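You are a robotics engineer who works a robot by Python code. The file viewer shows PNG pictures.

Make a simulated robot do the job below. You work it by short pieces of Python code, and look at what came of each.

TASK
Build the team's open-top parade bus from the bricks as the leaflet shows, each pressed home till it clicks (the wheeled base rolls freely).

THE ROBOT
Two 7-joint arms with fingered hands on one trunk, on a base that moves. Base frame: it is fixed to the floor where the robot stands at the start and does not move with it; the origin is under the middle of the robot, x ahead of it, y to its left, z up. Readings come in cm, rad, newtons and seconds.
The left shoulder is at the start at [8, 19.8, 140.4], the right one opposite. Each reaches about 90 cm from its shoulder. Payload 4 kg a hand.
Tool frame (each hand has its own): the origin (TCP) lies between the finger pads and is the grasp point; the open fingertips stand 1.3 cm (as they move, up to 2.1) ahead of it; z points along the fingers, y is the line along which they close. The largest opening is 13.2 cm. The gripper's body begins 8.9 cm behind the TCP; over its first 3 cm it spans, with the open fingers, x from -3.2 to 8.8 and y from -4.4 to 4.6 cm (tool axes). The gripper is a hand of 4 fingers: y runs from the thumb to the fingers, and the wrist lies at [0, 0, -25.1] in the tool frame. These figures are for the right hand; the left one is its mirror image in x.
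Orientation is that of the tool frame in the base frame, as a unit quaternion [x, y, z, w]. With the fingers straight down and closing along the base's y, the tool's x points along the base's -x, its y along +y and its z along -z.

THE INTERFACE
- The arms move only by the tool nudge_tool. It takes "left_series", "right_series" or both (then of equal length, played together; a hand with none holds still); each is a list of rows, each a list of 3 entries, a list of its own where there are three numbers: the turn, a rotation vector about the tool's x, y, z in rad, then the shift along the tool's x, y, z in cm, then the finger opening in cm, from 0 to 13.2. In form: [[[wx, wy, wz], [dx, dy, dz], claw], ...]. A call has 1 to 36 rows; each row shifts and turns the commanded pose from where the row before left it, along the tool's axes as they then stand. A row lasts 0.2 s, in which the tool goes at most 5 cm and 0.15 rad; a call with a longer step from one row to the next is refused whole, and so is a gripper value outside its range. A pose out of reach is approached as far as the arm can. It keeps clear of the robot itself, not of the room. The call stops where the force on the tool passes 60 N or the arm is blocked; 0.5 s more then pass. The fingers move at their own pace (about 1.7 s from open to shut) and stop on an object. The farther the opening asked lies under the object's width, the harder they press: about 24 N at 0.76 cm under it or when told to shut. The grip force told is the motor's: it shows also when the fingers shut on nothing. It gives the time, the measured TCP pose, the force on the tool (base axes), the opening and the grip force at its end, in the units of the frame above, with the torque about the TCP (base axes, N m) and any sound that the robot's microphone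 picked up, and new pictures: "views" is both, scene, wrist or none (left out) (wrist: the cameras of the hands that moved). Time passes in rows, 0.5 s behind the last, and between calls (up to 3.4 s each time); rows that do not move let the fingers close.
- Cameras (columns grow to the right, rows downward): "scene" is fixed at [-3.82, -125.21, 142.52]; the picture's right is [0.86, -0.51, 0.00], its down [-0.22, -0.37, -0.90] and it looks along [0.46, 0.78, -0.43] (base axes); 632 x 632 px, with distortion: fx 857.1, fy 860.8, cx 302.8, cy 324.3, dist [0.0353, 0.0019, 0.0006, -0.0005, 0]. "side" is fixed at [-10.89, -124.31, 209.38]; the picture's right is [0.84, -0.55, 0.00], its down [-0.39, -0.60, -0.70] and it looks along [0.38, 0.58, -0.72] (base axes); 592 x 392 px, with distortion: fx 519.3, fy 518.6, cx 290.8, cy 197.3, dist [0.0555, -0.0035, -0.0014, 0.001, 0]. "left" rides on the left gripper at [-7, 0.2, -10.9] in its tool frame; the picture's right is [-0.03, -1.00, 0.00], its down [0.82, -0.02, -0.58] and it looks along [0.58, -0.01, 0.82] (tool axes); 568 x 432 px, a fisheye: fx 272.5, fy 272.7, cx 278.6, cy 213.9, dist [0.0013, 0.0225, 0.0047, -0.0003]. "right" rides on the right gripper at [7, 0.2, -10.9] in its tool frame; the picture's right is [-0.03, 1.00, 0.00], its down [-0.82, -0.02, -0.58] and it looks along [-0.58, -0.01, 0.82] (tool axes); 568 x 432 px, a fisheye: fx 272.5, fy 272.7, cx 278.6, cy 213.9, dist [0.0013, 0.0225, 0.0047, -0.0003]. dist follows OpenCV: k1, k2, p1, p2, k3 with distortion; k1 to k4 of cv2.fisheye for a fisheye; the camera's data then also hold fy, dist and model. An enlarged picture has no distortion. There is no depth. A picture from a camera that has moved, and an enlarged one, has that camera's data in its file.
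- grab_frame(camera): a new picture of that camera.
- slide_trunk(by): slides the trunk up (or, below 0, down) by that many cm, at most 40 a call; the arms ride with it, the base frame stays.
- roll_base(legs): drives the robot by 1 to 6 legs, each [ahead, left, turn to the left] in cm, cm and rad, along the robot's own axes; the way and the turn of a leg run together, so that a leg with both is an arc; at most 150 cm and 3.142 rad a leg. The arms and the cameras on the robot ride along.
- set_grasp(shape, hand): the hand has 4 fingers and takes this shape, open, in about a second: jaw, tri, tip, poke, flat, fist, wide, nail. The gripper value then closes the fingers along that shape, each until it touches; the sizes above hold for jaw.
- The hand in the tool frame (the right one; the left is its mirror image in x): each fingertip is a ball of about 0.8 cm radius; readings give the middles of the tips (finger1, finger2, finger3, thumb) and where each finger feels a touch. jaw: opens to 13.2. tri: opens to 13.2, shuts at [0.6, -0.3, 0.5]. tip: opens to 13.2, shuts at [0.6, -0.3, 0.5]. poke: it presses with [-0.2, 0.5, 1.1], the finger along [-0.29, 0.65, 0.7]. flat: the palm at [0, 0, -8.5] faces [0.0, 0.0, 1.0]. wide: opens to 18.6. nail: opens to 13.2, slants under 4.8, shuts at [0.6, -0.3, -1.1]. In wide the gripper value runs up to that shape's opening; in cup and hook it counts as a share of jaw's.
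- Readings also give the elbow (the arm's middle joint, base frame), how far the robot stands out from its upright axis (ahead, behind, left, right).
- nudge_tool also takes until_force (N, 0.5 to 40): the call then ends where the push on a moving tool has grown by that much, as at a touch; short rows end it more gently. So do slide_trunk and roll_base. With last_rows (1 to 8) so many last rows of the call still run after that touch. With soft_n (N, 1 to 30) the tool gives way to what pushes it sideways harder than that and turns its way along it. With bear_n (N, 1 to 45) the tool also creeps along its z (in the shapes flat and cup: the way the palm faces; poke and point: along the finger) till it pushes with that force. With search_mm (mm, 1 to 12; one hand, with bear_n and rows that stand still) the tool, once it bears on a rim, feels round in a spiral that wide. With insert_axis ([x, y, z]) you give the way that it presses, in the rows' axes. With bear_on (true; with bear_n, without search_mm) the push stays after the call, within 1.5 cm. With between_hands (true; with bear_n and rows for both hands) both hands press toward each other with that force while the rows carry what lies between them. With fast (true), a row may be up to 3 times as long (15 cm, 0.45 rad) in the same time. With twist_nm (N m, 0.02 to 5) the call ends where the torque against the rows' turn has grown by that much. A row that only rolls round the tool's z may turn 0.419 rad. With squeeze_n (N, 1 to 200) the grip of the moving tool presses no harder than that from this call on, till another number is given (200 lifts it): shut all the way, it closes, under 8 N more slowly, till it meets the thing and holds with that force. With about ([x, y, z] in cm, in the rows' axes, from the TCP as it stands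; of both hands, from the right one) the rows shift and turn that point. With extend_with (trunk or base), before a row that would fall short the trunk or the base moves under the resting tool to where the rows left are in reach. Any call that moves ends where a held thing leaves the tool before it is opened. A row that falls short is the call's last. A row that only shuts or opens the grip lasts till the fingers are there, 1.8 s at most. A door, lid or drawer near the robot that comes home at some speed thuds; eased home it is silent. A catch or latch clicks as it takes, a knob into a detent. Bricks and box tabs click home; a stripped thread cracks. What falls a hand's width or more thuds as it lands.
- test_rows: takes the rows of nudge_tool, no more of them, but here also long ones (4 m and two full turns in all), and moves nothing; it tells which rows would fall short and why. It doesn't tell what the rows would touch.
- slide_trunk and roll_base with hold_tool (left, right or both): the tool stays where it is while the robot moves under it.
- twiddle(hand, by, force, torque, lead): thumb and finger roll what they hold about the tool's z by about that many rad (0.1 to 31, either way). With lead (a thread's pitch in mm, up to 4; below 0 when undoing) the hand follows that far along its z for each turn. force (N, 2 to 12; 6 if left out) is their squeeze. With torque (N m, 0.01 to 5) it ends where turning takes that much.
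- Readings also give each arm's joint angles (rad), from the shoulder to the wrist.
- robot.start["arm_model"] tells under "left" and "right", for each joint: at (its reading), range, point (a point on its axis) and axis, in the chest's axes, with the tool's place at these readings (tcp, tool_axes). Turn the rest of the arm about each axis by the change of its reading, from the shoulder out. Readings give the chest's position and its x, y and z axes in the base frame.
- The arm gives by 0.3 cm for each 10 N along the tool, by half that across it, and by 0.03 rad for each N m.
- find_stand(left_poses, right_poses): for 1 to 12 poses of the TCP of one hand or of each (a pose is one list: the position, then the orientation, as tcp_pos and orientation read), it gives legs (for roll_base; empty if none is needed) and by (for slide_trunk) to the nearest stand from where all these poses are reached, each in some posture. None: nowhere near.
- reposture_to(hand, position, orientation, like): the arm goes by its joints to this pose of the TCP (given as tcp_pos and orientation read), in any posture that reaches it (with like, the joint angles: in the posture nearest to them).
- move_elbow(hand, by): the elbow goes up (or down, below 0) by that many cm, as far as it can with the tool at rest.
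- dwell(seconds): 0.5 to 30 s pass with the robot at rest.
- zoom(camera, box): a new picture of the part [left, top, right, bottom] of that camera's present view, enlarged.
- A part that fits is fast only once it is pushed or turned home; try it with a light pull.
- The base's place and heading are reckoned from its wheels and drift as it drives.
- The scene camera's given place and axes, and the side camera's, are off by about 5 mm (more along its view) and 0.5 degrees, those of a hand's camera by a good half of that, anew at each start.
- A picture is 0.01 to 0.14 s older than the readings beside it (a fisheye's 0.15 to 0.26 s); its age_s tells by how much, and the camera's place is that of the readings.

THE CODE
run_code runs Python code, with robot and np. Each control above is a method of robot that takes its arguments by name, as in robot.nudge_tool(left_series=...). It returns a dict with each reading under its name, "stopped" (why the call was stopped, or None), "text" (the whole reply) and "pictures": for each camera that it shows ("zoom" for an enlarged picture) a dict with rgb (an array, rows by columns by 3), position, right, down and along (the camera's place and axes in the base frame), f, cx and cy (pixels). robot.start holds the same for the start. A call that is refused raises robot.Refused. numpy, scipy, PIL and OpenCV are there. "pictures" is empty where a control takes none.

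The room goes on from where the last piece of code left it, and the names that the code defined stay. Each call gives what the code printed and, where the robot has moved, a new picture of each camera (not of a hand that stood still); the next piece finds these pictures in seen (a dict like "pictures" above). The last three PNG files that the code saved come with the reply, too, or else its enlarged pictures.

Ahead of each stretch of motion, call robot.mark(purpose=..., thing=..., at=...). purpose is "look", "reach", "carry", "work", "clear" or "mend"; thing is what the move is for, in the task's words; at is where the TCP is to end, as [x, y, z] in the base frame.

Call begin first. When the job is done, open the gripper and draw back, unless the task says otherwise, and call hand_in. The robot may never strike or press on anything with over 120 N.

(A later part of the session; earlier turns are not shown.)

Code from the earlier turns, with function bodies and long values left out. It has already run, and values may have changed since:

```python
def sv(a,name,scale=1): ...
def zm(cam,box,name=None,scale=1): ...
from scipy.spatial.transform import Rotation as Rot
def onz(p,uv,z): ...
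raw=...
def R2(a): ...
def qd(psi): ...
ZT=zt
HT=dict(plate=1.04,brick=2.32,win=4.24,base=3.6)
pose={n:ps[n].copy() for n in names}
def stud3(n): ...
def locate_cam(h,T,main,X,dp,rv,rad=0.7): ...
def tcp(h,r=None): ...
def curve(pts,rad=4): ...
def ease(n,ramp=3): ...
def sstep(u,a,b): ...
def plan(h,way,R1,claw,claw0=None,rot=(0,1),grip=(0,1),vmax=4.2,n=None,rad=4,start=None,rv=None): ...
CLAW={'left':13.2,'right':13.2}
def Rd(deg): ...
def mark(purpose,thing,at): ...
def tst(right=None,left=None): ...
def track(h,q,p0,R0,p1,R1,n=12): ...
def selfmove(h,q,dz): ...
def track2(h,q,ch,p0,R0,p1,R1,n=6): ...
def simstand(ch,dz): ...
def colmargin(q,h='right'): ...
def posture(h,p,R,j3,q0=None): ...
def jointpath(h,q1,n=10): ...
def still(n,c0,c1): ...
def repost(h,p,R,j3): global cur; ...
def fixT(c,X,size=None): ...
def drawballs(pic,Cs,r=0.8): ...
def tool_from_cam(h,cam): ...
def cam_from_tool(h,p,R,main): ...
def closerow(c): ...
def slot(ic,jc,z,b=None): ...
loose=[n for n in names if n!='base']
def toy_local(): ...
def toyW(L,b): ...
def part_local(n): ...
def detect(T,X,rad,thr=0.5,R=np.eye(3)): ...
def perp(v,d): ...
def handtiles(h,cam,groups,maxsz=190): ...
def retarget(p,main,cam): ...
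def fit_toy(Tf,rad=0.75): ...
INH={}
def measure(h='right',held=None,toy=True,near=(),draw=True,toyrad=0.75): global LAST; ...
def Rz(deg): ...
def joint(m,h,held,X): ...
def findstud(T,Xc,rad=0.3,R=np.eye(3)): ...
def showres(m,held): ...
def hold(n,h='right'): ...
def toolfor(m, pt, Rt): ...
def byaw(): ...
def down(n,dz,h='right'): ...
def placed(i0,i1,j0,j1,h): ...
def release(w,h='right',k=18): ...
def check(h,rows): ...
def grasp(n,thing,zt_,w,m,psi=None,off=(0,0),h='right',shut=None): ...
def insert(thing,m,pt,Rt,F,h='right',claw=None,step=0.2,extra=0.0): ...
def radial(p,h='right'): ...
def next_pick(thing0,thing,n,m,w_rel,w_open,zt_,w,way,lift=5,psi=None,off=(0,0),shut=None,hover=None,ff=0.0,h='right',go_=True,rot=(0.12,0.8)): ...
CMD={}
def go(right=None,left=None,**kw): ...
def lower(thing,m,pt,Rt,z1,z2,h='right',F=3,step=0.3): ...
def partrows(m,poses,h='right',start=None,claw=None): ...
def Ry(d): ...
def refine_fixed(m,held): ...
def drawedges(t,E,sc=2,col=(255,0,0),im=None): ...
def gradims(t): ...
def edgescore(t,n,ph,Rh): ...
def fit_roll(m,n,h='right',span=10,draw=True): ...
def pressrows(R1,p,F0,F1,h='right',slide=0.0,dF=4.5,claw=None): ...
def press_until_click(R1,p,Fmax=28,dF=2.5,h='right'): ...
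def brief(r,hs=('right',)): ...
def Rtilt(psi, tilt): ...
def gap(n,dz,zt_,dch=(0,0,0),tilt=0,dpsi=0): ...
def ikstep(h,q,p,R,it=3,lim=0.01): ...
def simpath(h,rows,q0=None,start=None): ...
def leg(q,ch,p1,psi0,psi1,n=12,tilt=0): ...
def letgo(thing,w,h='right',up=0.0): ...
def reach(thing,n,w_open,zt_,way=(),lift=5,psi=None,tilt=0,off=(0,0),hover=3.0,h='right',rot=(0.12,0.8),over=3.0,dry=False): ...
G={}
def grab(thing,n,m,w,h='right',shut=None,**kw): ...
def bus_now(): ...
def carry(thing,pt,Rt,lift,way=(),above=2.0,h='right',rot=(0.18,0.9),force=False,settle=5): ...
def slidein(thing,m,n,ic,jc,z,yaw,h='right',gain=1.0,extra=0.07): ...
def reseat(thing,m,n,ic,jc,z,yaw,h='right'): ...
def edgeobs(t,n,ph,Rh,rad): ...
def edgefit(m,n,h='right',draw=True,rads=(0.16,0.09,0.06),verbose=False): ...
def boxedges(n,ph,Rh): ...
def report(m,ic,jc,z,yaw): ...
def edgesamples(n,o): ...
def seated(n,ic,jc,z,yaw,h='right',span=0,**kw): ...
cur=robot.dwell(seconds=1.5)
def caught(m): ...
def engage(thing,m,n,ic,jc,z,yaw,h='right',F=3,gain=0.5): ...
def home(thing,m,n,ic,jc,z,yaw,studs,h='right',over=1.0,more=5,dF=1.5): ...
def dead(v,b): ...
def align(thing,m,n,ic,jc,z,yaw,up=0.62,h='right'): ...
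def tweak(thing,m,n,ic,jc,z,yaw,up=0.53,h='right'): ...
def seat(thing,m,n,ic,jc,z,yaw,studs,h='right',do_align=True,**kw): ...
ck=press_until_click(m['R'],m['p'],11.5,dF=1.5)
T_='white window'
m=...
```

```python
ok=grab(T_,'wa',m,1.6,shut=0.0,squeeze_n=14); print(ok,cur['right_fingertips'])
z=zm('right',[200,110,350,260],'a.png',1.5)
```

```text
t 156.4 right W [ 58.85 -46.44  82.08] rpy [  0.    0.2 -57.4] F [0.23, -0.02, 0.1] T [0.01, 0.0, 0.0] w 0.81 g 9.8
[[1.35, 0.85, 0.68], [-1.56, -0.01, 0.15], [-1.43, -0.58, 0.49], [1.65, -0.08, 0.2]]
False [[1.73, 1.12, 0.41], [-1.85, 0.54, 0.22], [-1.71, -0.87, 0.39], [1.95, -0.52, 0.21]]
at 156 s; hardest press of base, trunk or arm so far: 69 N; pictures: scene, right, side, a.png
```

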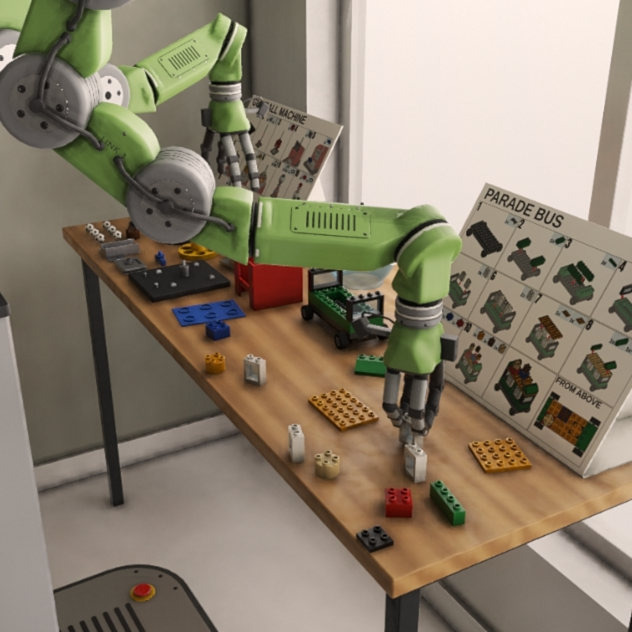

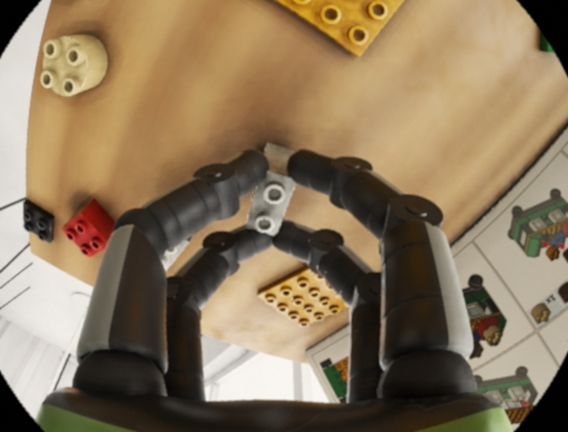

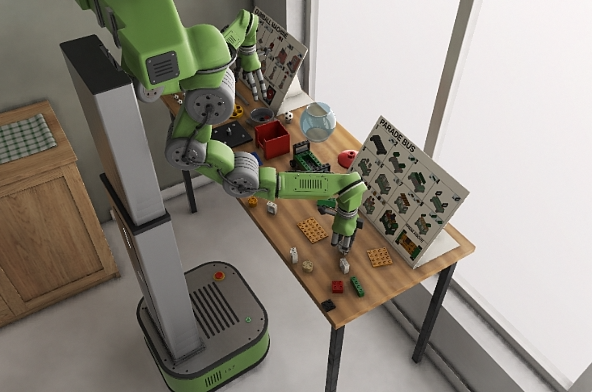

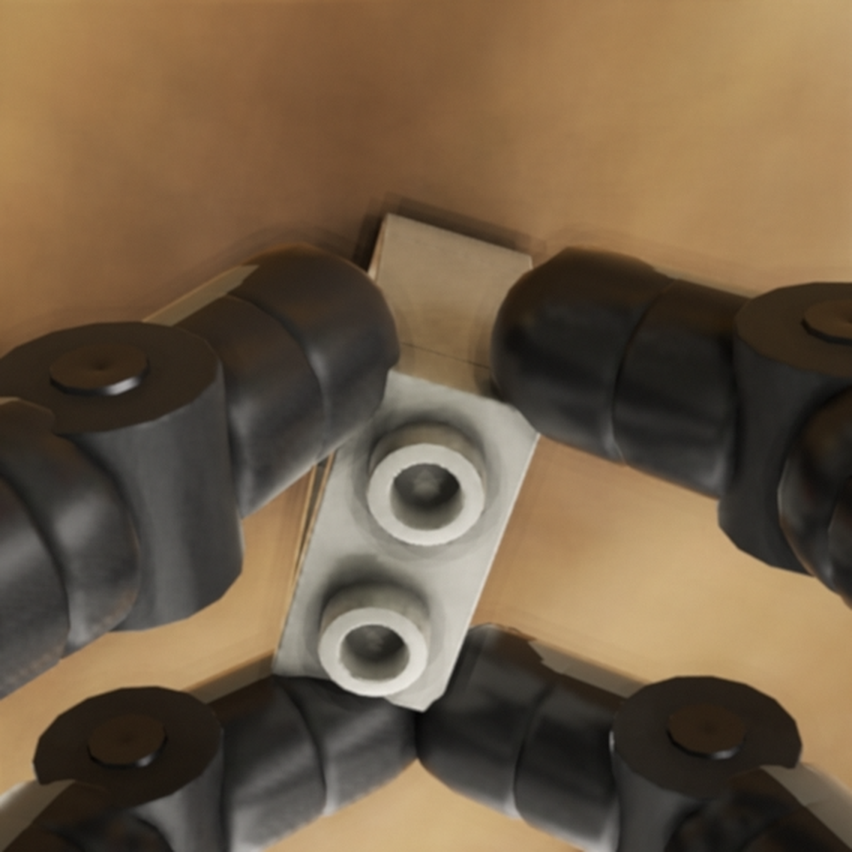

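```python
p,R=tcp('right'); print(p,R, cur['right_gripper_width'])
T=[fixT('scene',p-[0,0,1]),fixT('side',p-[0,0,1])]
print(type(T[0]), len(T[0]) if isinstance(T[0],list) else T[0].keys())
sv(T[0]['rgb'],'a.png',1); sv(T[1]['rgb'],'b.png',1)
f=robot.grab_frame(camera='right')['pictures']['right']; sv(f['rgb'],'c.png',1.5)
print({k:v for k,v in cur.items() if k not in('pictures','text')})
print(raw, pose, loose)
```

```text
[ 58.85 -46.44  82.08] [[-0.539  0.842 -0.001]
 [ 0.842  0.539  0.003]
 [ 0.003  0.001 -1.   ]] 0.81
<class 'dict'> dict_keys(['position', 'right', 'down', 'along', 'f', 'cx', 'cy', 'age_s', 'rgb'])
{'stopped': None, 't': 156.4, 'left_tcp_pos': [67.08, 23.87, 98.03], 'left_orientation': [0.003, 1.0, 0.0, -0.002], 'left_contact_force': [-0.6, 0.1, -1.5], 'left_mean force': [0.03, 0.08, 0.18], 'left_torque': [-0.04, 0.0, 0.01], 'left_gripper_width': 13.18, 'left_grasp_force': 0.1, 'left_shape': 'jaw', 'left_fingertips': [[-1.79, 7.43, 0.5], [1.82, 7.35, 0.52], [1.77, -7.41, 0.52], [-1.86, -7.32, 0.5]], 'left_joint angles': [0.34, -0.363, 1.363, 0.85, 2.267, 2.349, -2.786], 'left_elbow': [38.31, 13.93, 118.35], 'right_tcp_pos': [59.21, -46.46, 81.93], 'right_orientation': [0.48, 0.877, 0.001, -0.001], 'right_contact_force': [-0.1, 0.7, 1.0], 'right_mean force': [0.23, -0.02, 0.1], 'right_torque': [0.01, 0.0, 0.0], 'right_gripper_width': 0.81, 'right_grasp_force': 9.8, 'right_shape': 'jaw', 'right_fingertips': [[1.73, 1.12, 0.41], [-1.85, 0.54, 0.22], [-1.71, -0.87, 0.39], [1.95, -0.52, 0.21]], 'right_touch': [[1.35, 0.85, 0.68], [-1.56, -0.01, 0.15], [-1.43, -0.58, 0.49], [1.65, -0.08, 0.2]], 'right_joint angles': [0.518, -0.475, 1.107, 0.848, 0.557, -1.784, -0.538], 'right_elbow': [33.08, -31.45, 113.59], "right joints allow a turn about the tool's z of":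 [3.665, -2.443], 'trunk travel left (down, up)': [-81.3, 2.7], 'robot x, y, heading': [20.54, -9.15, -0.0], 'stands out': [55.8, 27.5, 41.6, 42.9], 'chest position': [20.84, -9.01, 139.97], 'chest axes': [[1.0, -0.0053, -0.0015], [0.0053, 1.0, 0.0], [0.0015, 0.0, 1.0]], 'hardest press of base, trunk or arm so far': '69 N', 'stops so far': 1}
{'base': (10, 4, 'base', [(0, 3, (260, 117), (223, 82)), (9, 3, (553, 127), (519, 92)), (0, 0, (257, 214), (220, 184)), (9, 0, (550, 225), (516, 194))]), 'slope': (4, 2, 'brick', [(0, 1, (712, 301), (704, 284)), (3, 1, (781, 230), (771, 212))]), 'bw1': (4, 1, 'win', [(0, 0, (625, 381), (583, 347)), (3, 0, (724, 383), (683, 348))]), 'bw2': (4, 1, 'win', [(0, 0, (614, 513), (572, 483)), (3, 0, (709, 491), (669, 459))]), 'p46': (6, 4, 'plate', [(0, 3, (845, 464), (858, 460)), (5, 0, (1005, 564), (1015, 561))]), 'p44': (4, 4, 'plate', [(0, 3, (1311, 225), (1322, 218)), (3, 0, (1369, 349), (1378, 344))]), 'wa': (2, 1, 'win', [(0, 0, (1123, 429), (1090, 393)), (1, 0, (1150, 411), (1118, 375))]), 'wb': (2, 1, 'win', [(0, 0, (1236, 494), (1206, 460)), (1, 0, (1269, 498), (1239, 465))]), 'g14': (4, 1, 'brick', [(0, 0, (1382, 524), (1379, 509)), (3, 0, (1477, 545), (1474, 530))]), 'red': (2, 2, 'brick', [(0, 1, (1363, 615), (1359, 601)), (1, 0, (1374, 660), (1369, 646))]), 'blk': (2, 2, 'plate', [(0, 1, (1434, 748), (1445, 745)), (1, 0, (1465, 782), (1475, 779))]), 'tan': (2, 2, 'brick', [(0, 1, (1126, 689), (1121, 677)), (1, 0, (1161, 718), (1157, 706))]), 'wc': (2, 1, 'win', [(0, 0, (996, 712), (962, 687)), (1, 0, (1027, 723), (993, 698))]), 'g16b': (6, 1, 'brick', [(0, 0, (750, 677), (744, 665)), (5, 0, (911, 691), (905, 679))]), 'wd': (2, 1, 'win', [(0, 0, (565, 627), (521, 600)), (1, 0, (594, 611), (550, 584))]), 'org': (2, 2, 'brick', [(0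, 1, (456, 696), (450, 686)), (1, 0, (491, 724), (485, 716))]), 'g24a': (4, 2, 'brick', [(0, 1, (419, 584), (412, 573)), (2, 0, (484, 614), (477, 603))]), 'g16a': (6, 1, 'brick', [(0, 0, (325, 501), (318, 489)), (5, 0, (487, 495), (479, 482))]), 'blue': (2, 2, 'brick', [(0, 1, (232, 579), (226, 568)), (1, 0, (266, 610), (260, 599))]), 'g24b': (4, 2, 'brick', [(0, 1, None, (278, 686)), (3, 0, None, (377, 712)), (3, 1, (381, 689), None)])} {'base': array([ 71.465, -10.409,  -1.651]), 'slope': array([ 67.12 , -26.464,  -0.762]), 'bw1': array([ 60.771, -23.92 ,  -1.597]), 'bw2': array([ 54.942, -23.291,  -1.343]), 'p46': array([ 56.018, -33.863,  -1.6  ]), 'p44': array([ 67.285, -54.686,  -1.926]), 'wa': array([ 58.932, -46.487,  -1.   ]), 'wb': array([ 55.209, -52.137,  -1.745]), 'g14': array([ 54.255, -59.831,  -1.792]), 'red': array([ 49.193, -56.799,  -2.131]), 'blk': array([ 43.401, -60.182,  -1.637]), 'tan': array([ 45.931, -45.686,  -1.479]), 'wc': array([ 44.402, -40.418,  -1.914]), 'g16b': array([ 46.912, -30.169,  -1.659]), 'wd': array([ 49.24 , -19.24 ,  -1.115]), 'org': array([ 45.595, -12.459,  -1.492]), 'g24a': array([ 51.123, -12.069,  -1.542]), 'g16a': array([56.168, -9.034, -1.533]), 'blue': array([51.375, -1.295, -1.501]), 'g24b': array([45.765, -5.467, -1.512])} ['slope', 'p46', 'p44', 'wb', 'g14', 'red', 'blk', 'tan', 'wc', 'wd', 'org', 'blue']
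at 156 s; hardest press of base, trunk or arm so far: 69 N; pictures: a.png, b.png, c.png
```

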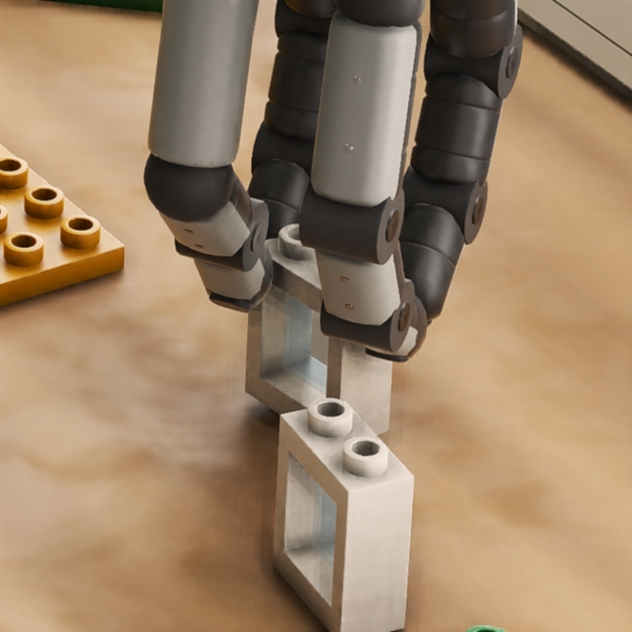

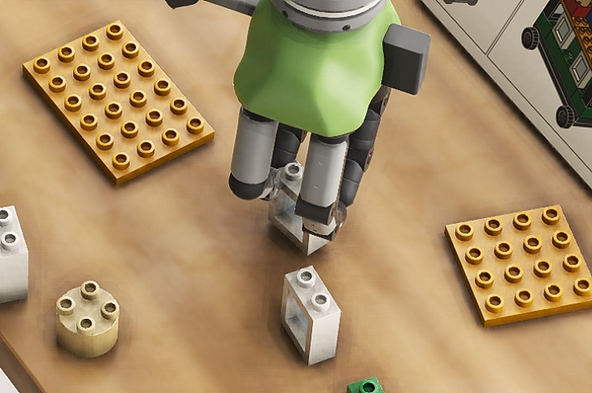

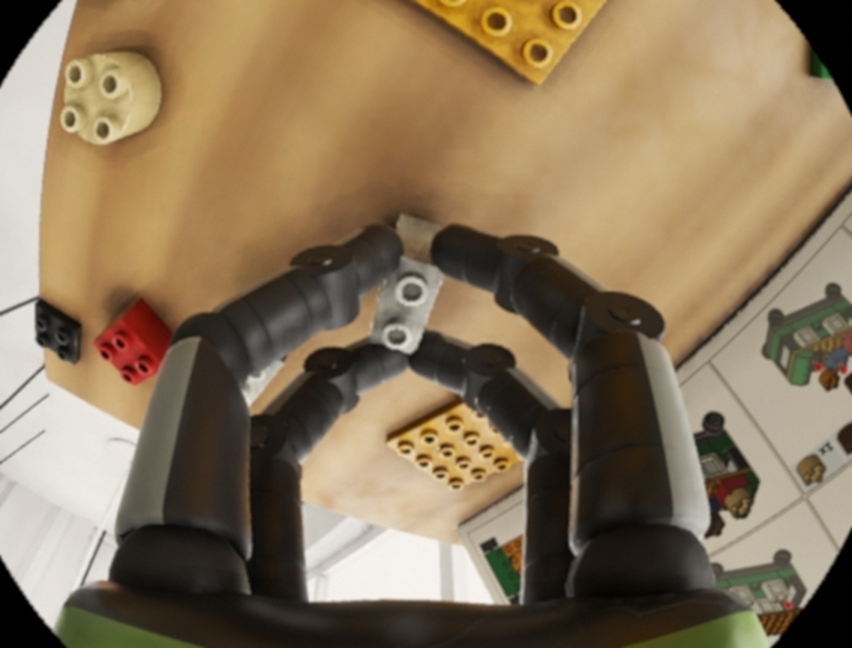

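```python
p,R=tcp('right'); CMD.pop('right',None)
mark('mend','white window',p+[0,0,4.5])
CLAW['right']=3.2
rows=closerow(3.2)+[[[0,0,0],(R.T@np.array([0,0,d])).tolist(),3.2] for d in (0.6,1.3,1.6,1.0)]
go(right=rows,squeeze_n=200)
r=robot.set_grasp(shape='tri',hand='right'); print(r['text'])
cur=r; CLAW['right']=13.2
f=robot.grab_frame(camera='right')['pictures']['right']; sv(f['rgb'],'c.png',1.5)
p,R=tcp('right')
sv(fixT('scene',p-[0,0,1],200)['rgb'],'a.png'); sv(fixT('side',p-[0,0,1],130)['rgb'],'b.png')
```

```text
t 158.8 right W [ 58.94 -46.37  86.82] rpy [  0.    0.  -57.5] F [0.4, 0.1, -0.3] T [0.02, 0.0, 0.03] w 3.23 g 0.0
t: 159.7
left_tcp_pos: [67.08, 23.87, 98.03]
left_orientation: [0.003, 1.0, 0.0, -0.002]
left_contact_force: [0.5, 0.3, 0.4]
left_torque: [-0.01, 0.0, -0.02]
left_gripper_width: 13.18
left_grasp_force: 0.1
left_shape: jaw
left_fingertips: [[-1.79, 7.43, 0.5], [1.82, 7.35, 0.52], [1.77, -7.41, 0.52], [-1.86, -7.32, 0.5]]
left_joint angles: [0.34, -0.363, 1.363, 0.85, 2.267, 2.349, -2.786]
left_elbow: [38.14, 14.02, 118.11]
right_tcp_pos: [59.3, -46.61, 86.59]
right_orientation: [0.48, 0.877, 0.001, -0.001]
right_contact_force: [-0.3, -0.6, -0.5]
right_torque: [0.03, -0.03, -0.04]
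right_gripper_width: 12.66
right_grasp_force: 0.1
right_shape: tri
right_fingertips: [[1.85, 7.29, 0.64], [-1.82, 7.38, 0.59], [-1.83, -7.32, 0.59], [1.74, -7.28, 0.58]]
right_joint angles: [0.518, -0.548, 1.241, 0.89, 0.627, -1.929, -0.468]
right_elbow: [32.93, -31.39, 114.93]
trunk travel left (down, up): [-81.3, 2.7]
robot x, y, heading: [20.54, -9.15, -0.0]
stands out: [55.8, 27.5, 41.6, 43.9]
chest position: [20.85, -9.01, 139.97]
chest axes: [[1.0, -0.0053, -0.0015], [0.0053, 1.0, 0.0], [0.0015, 0.0, 1.0]]
hardest press of base, trunk or arm so far: 69 N
stops so far: 1
at 160 s; hardest press of base, trunk or arm so far: 69 N; pictures: scene, right, side, c.png, a.png, b.png
```

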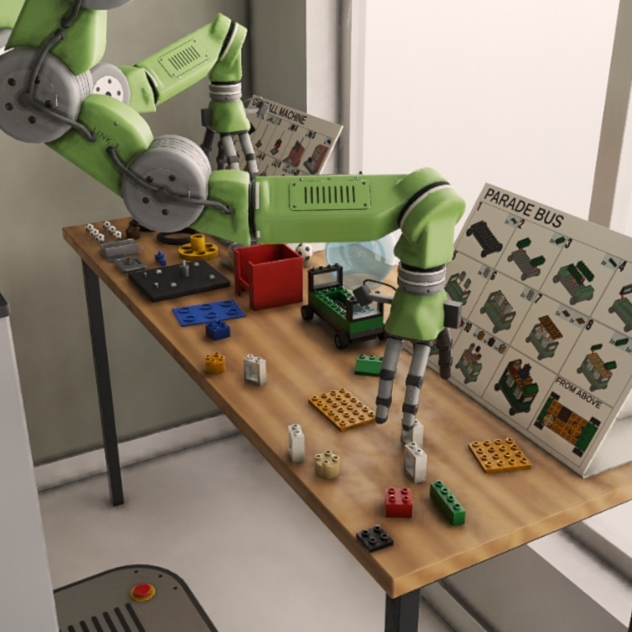

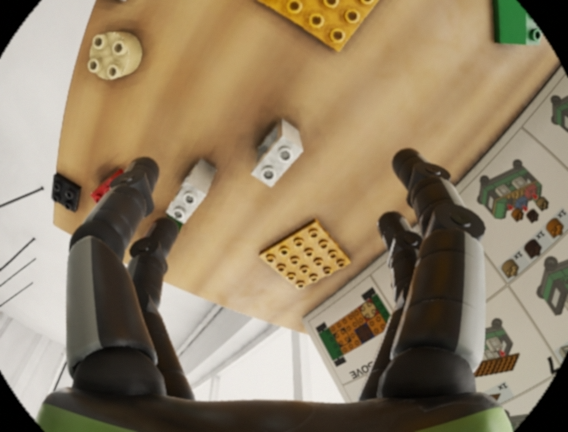

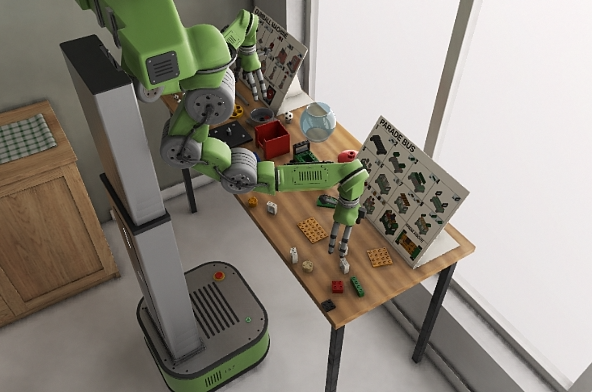

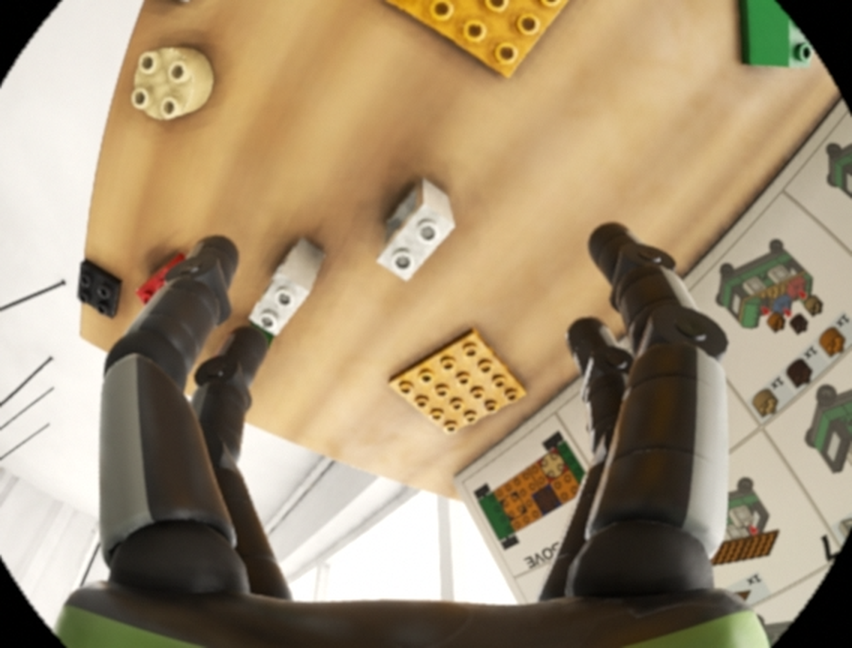

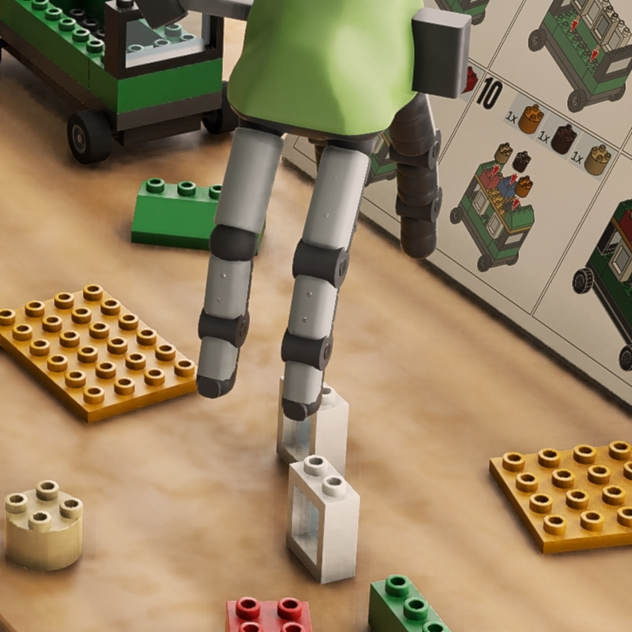

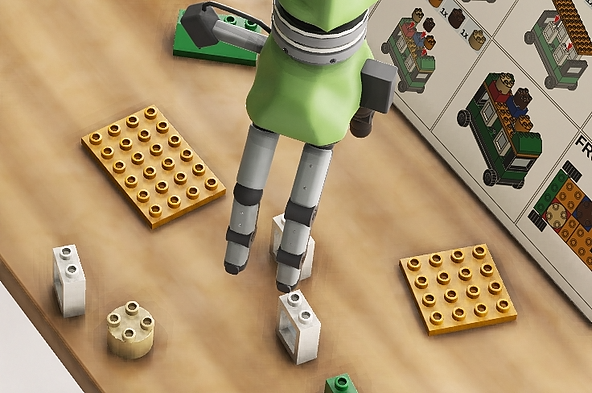

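```python
loose.append('wa'); INH.pop('right',None)
m=measure('right',None,toy=False,near=['p46','p44','tan','wb'],draw=False)
f=robot.grab_frame(camera='right')['pictures']['right']
cam=m['cam']; print(cam.keys())
```

```text
tool seen [ 59.09  -46.527  86.718] minus reading [ 0.15   0.063 -0.022] rot [ 0.    -0.004 -0.001] n 26 / 26 0.0028
dict_keys(['position', 'right', 'down', 'along', 'f', 'cx', 'cy', 'fy', 'dist', 'model', 'age_s', 'rgb'])
at 160 s; hardest press of base, trunk or arm so far: 69 N; pictures: 629_zoom.png, 630_zoom.png, 631_zoom.png
```

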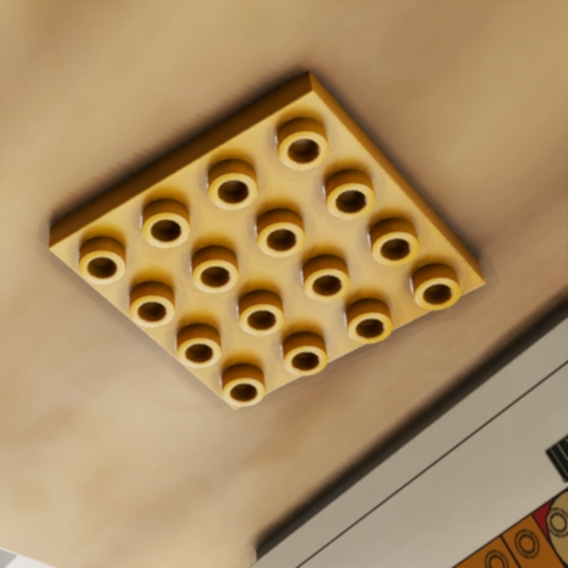

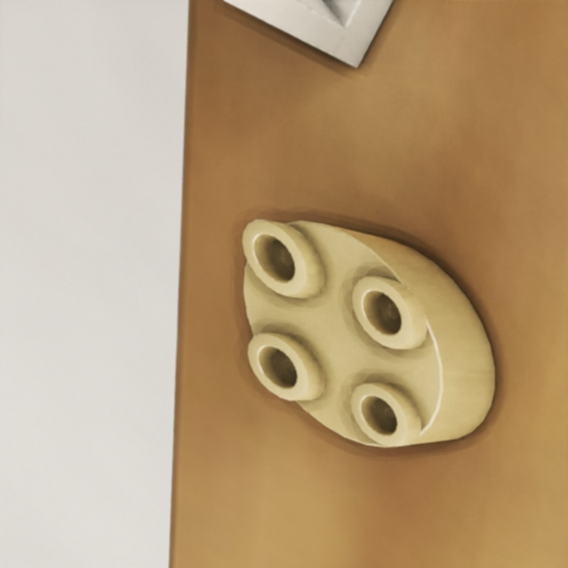

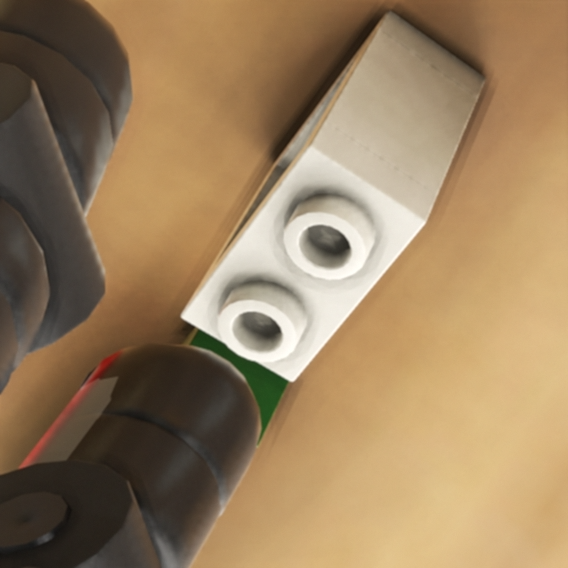

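```python
def relocate(n,uvs,m,h='right'):
    cam=m['cam']; X=onz(cam,np.array(uvs,float),ZT+HT[raw[n][2]]); main=robot.grab_frame(camera=h)['pictures'][h]
    T=[retarget(t,main,cam) for t in handtiles(h,cam,[X])]
    X=np.array([findstud(T,x,0.35)[0] for x in X]); print(X,np.linalg.norm(X[1]-X[0])); return X
X=relocate('wa',[(428/1.5,232/1.5),(403/1.5,262/1.5)],m)
d=X[1]-X[0]; pose['wa']=np.r_[X.mean(0)[:2],np.arctan2(d[1],d[0])]; print(pose['wa'],np.degrees(pose['wa'][2]), HT)
print(stud3('wa'), part_local('wa'))
print(Rd(-90))
```

```text
[[ 59.139 -45.592  82.5  ]
 [ 58.952 -47.181  82.5  ]] 1.600209588838949
[ 59.046 -46.387  -1.688] -96.71150790277807 {'plate': 1.04, 'brick': 2.32, 'win': 4.24, 'base': 3.6}
[[ 59.139 -45.592  82.5  ]
 [ 58.952 -47.181  82.5  ]] [[-0.8   0.    4.24]
 [ 0.8   0.    4.24]]
[[-0.  1.  0.]
 [ 1.  0.  0.]
 [ 0.  0. -1.]]
at 160 s; hardest press of base, trunk or arm so far: 69 N; pictures: 634_zoom.png
```

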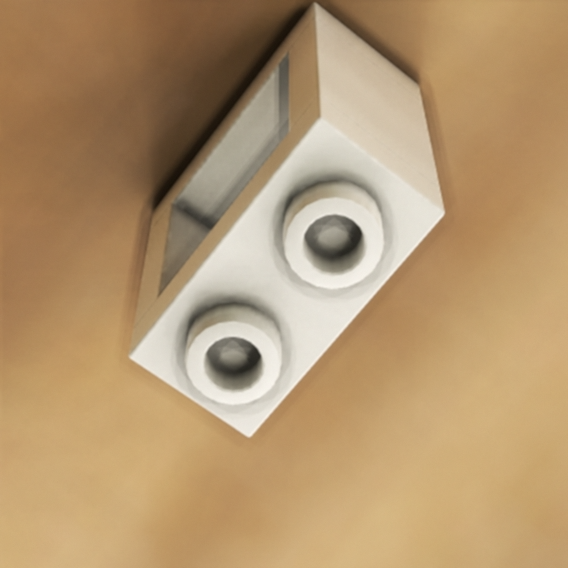

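```python
g=np.r_[pose['wa'][:2]+R2(pose['wa'][2])@np.array([0.6,0.3]),ZT+3.95]; Rg=Rd(np.degrees(pose['wa'][2])); G['right']=(g,Rg)
rows=plan('right',[g+[0,0,3.0]],Rg,3.2,rot=(0,0.9),grip=(0,0.5),rad=1)+[[[0,0,0],[0,0,0],3.2]]*3
if check('right',rows):
    mark('mend','white window',g+[0,0,3]); go(right=rows); print(cur['right_fingertips'])
    f=robot.grab_frame(camera='right')['pictures']['right']; sv(f['rgb'],'c.png',1.5)
    p,R=tcp('right')
    sv(fixT('scene',p-[0,0,1],130)['rgb'],'a.png'); sv(fixT('side',p-[0,0,1],100)['rgb'],'b.png')
```

```text
10 rows; column gap 2.8 joint margin 0.4 3 every row is in reach
t 162.2 right W [ 59.22 -46.76  85.19] rpy [ -0.2  -0.1 -96.5] F [0.14, 0.3, -0.17] T [0.0, 0.02, 0.01] w 3.2 g 0.1
[[1.83, 2.42, 0.45], [-1.79, 2.45, 0.51], [-1.85, -2.39, 0.44], [1.78, -2.39, 0.47]]
at 162 s; hardest press of base, trunk or arm so far: 69 N; pictures: scene, right, side, c.png, a.png, b.png
```

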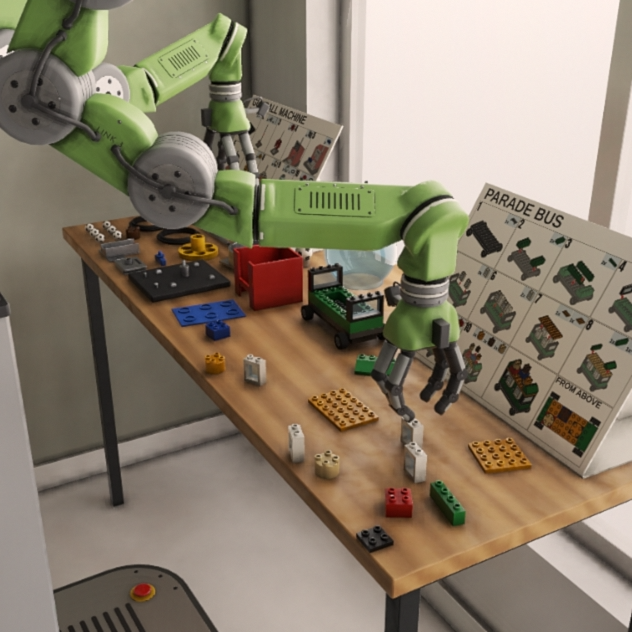

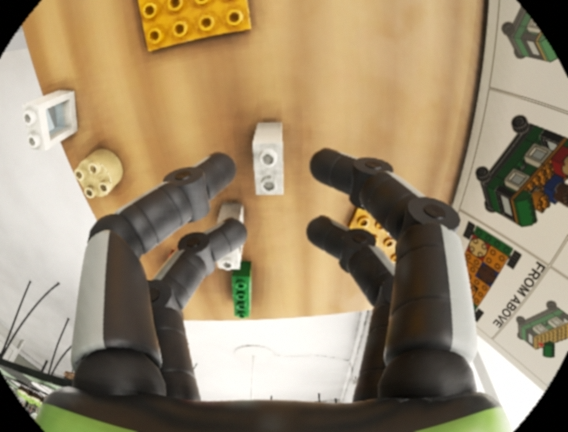

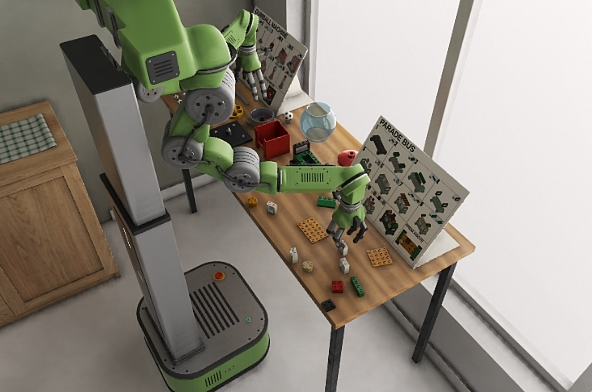

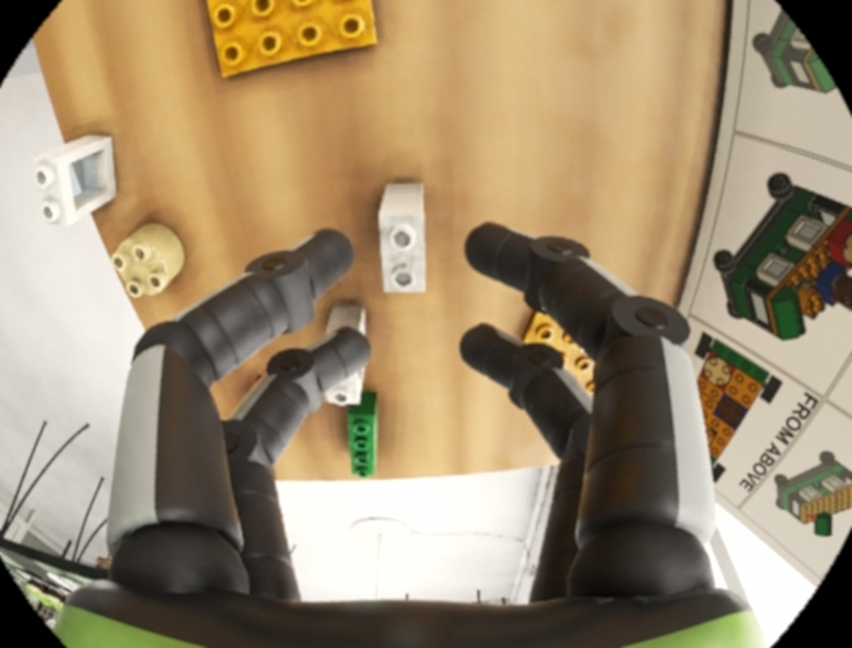

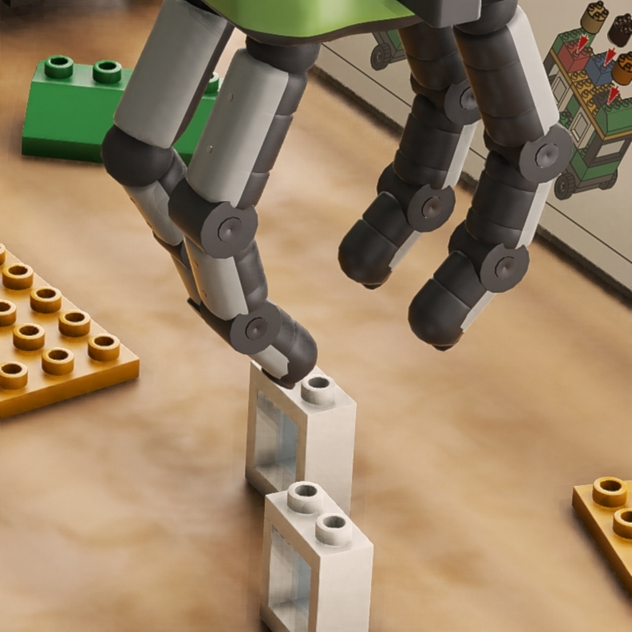

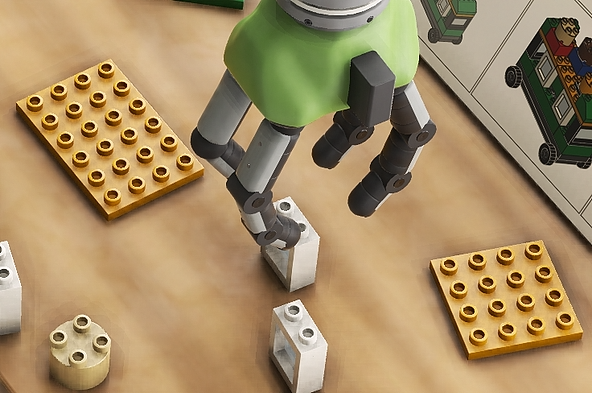

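```python
m=measure('right',None,toy=False,near=['p46','wa','tan','wc'],draw=False); bus_now()
n='wa'; T_='white window'
g=np.r_[pose[n][:2]+R2(pose[n][2])@np.array([-1.82,0.0]),ZT+3.95]; Rg=Rd(np.degrees(pose[n][2])); G['right']=(g,Rg)
rows=plan('right',[g+[0,0,2.4],g],Rg,3.2,start=(m['p'],m['R']),rot=(0,0.5),vmax=1.3,rad=1.2)+hold(3)
if check('right',rows):
    mark('mend',T_,g); go(right=rows)
    m=measure('right',None,toy=False,near=['p46','wa','tan','wc'],draw=False)
    print('window centre in tool', m['R'].T@(np.r_[pose[n][:2],ZT+3.53]-m['p']), cur['right_fingertips'], Rot.from_matrix(Rg.T@m['R']).as_rotvec(degrees=True))
    f=robot.grab_frame(camera='right')['pictures']['right']; sv(f['rgb'],'c.png',1.5)
```

```text
tool seen [ 59.397 -46.856  85.133] minus reading [ 0.177 -0.096 -0.057] rot [ 0.002 -0.004 -0.   ] n 14 / 14 0.0027
bus [ 71.467 -10.41 ] -94.59 [26, 19] 0.012
9 rows; column gap 2.6 joint margin 0.39 3 every row is in reach
t 164.1 right W [ 58.96 -44.55  82.4 ] rpy [ -0.2  -0.1 -96.5] F [-0.02, -0.15, 0.31] T [0.0, 0.04, 0.02] w 3.2 g 0.0
tool seen [ 59.072 -44.586  82.324] minus reading [ 0.112 -0.036 -0.076] rot [ 0.002 -0.004  0.   ] n 17 / 17 0.0016
window centre in tool [-1.792  0.178  0.532] [[1.83, 2.42, 0.45], [-1.79, 2.45, 0.51], [-1.78, -2.43, 0.5], [1.78, -2.39, 0.47]] [ 0.026  0.049 -0.226]
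at 164 s; hardest press of base, trunk or arm so far: 69 N; pictures: scene, right, side, c.png
```

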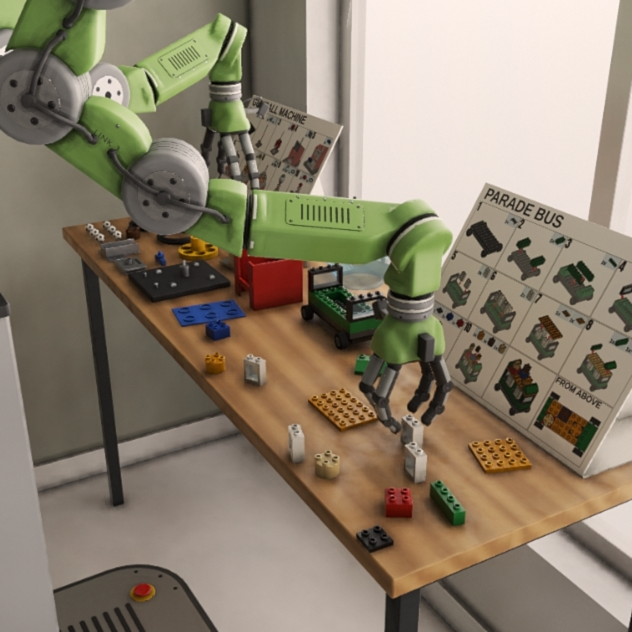

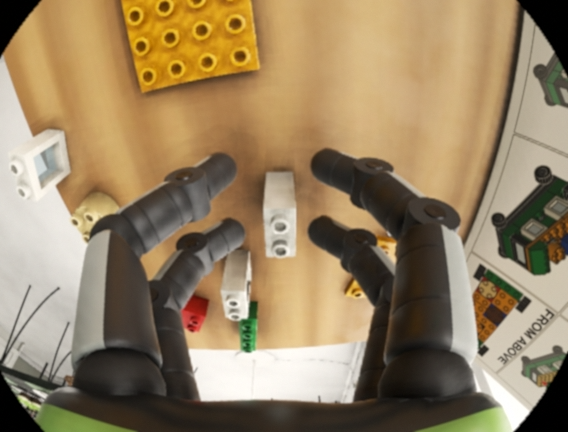

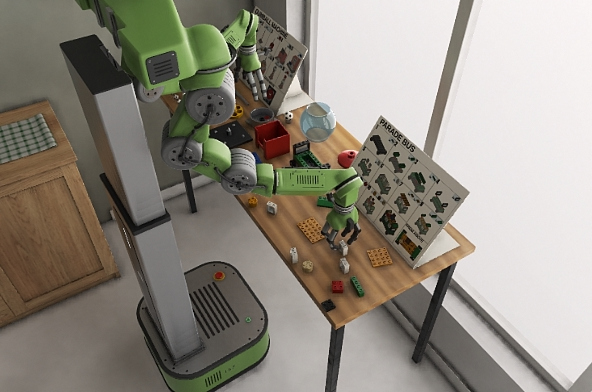

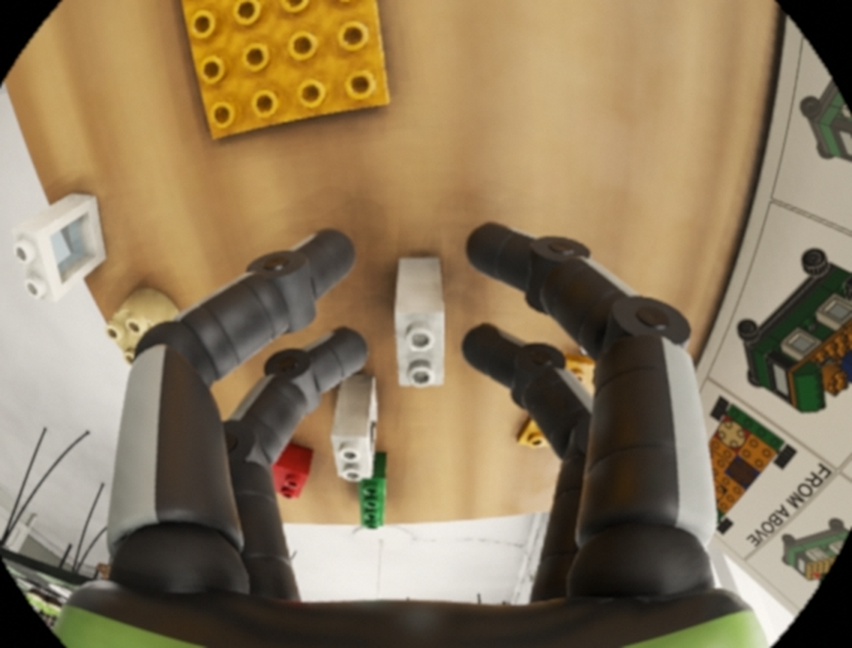

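```python
mark('mend',T_,g)
go(right=[[[0,0,0],[0,0.13,0.04],3.2],[[0,0,0],[0,0,0],2.6],[[0,0,0],[0,0,0],2.2]]+closerow(0.8)+closerow(0.8))
print(cur['right_fingertips'],cur.get('right_touch'))
p,R=tcp('right')
INH['right']=(m['R'].T@(np.r_[pose[n][:2],ZT]-m['p'])-np.array([0,0.17,0.06]),m['R'].T@Rz(np.degrees(pose[n][2])))
loose.remove(n)
m=measure('right',n,toy=False,near=['p46','tan','wc'],draw=False); m=edgefit(m,n); print(m['ph']-np.r_[pose[n][:2],ZT],Rot.from_matrix(Rz(np.degrees(pose[n][2])).T@m['Rh']).as_euler('xyz',degrees=True)) if False else None
```

```text
t 170.2 right W [ 59.1  -44.58  82.51] rpy [ -0.2  -0.2 -96.5] F [-0.03, -0.18, 2.14] T [-0.02, -0.01, 0.03] w 1.84 g 24.2
[[1.74, 0.13, -0.04], [-1.83, 1.24, 0.34], [-1.72, -1.19, 0.28], [1.77, -0.86, 0.01]] [None, [-1.73, 0.81, 0.47], [-1.82, -0.82, 0.38], None]
tool seen [ 59.314 -44.641  82.442] minus reading [ 0.214 -0.061 -0.068] rot [ 0.001 -0.004  0.   ] n 17 / 17 0.0014
held n [2] res [[0.0, 0.0]]
held at [ 59.126 -46.383  78.283] rpy [  0.07   0.15 -96.57] in hand [-1.747  0.008  4.161]
edge fit turn [-1.28  0.02  0.14] lag [0. 0. 0.]
Traceback (most recent call last):
  File "code95", line 7, in <module>
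    m=measure('right',n,toy=False,near=['p46','tan','wc'],draw=False); m=edgefit(m,n); print(m['ph']-np.r_[pose[n][:2],ZT],Rot.from_matrix(Rz(np.degrees(pose[n][2])).T@m['Rh']).as_euler('xyz',degrees=True)) if False else None
                                                                         ~~~~~~~^^^^^
  File "code75", line 48, in edgefit
    E=boxedges(n,m['ph'],m['Rh']); uv=proj(m['Tf'][0],cw-[0,0,1.5])[0].astype(int)*2; im2=drawedges(m['Tf'][0],E)
                                           ~~~~~~~^^^
IndexError: list index out of range
at 173 s; hardest press of base, trunk or arm so far: 69 N; pictures: scene, right, side, 661_zoom.png, 662_zoom.png, 664_zoom.png
```

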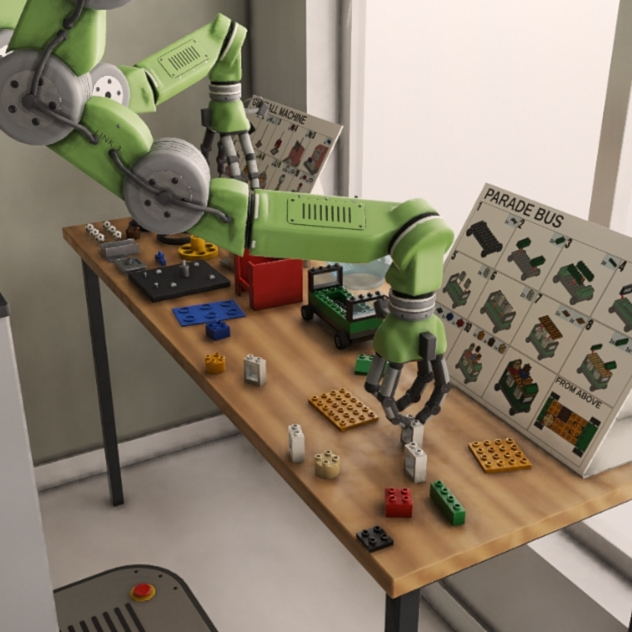

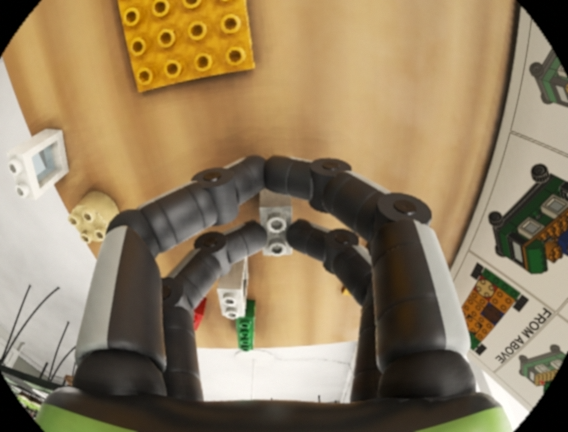

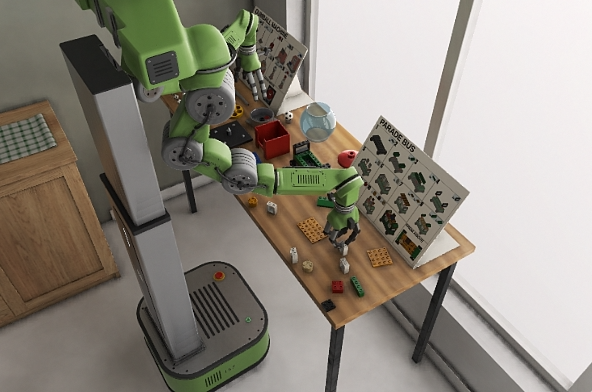

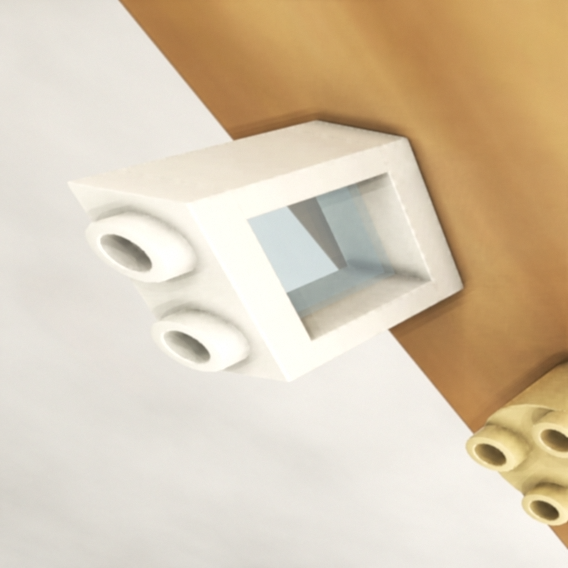

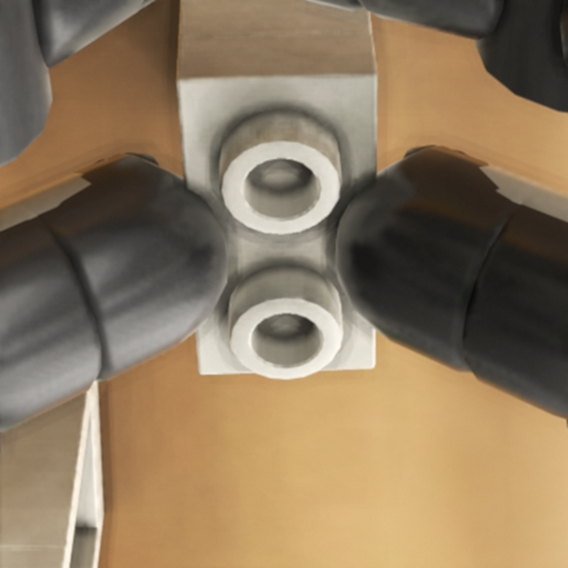

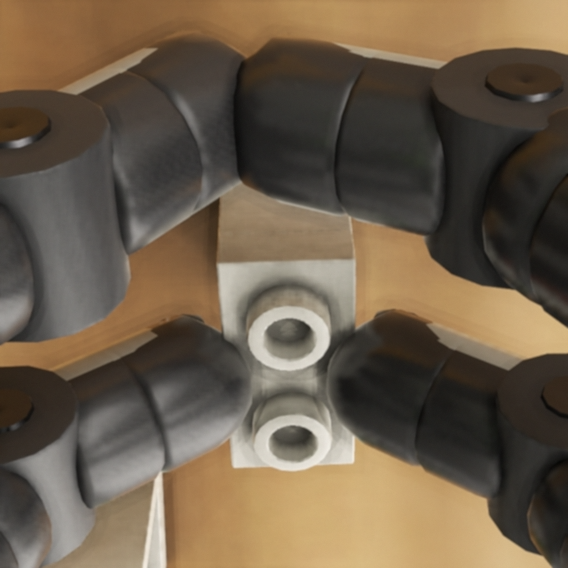

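```python
mark('mend',T_,m['p']-[0,0,0.35])
go(right=closerow(2.0)+[[[0,0,0],[0,0,0.22],2.0],[[0,0,0],[0,0,0],2.0]]+closerow(0.8)+closerow(0.8))
print(cur['right_fingertips'],cur.get('right_touch'))
INH['right']=(np.array([-1.75,0,3.85]),INH['right'][1])
m=measure('right',n,toy=False,near=['p46','tan','wc'],draw=False)
```

```text
t 175.2 right W [ 59.2  -44.53  82.09] rpy [ -0.2  -0.1 -96.5] F [-0.11, 0.2, 0.12] T [0.02, 0.02, 0.01] w 0.76 g 0.1
[[1.83, 1.0, 0.52], [-1.8, 1.41, 0.58], [-1.84, -1.38, 0.65], [1.78, -1.2, 0.56]] [None, [-1.85, 0.81, 0.59], [-1.78, -0.84, 0.54], None]
tool seen [ 59.374 -44.58   82.046] minus reading [ 0.174 -0.05  -0.044] rot [ 0.002 -0.004 -0.   ] n 18 / 18 0.0019
held n [2] res [[0.0, 0.0]]
held at [ 59.087 -46.368  78.291] rpy [ -1.15   0.24 -96.43] in hand [-1.811 -0.082  3.754]
at 175 s; hardest press of base, trunk or arm so far: 69 N; pictures: scene, right, side, 669_zoom.png, 670_zoom.png, 671_zoom.png
```

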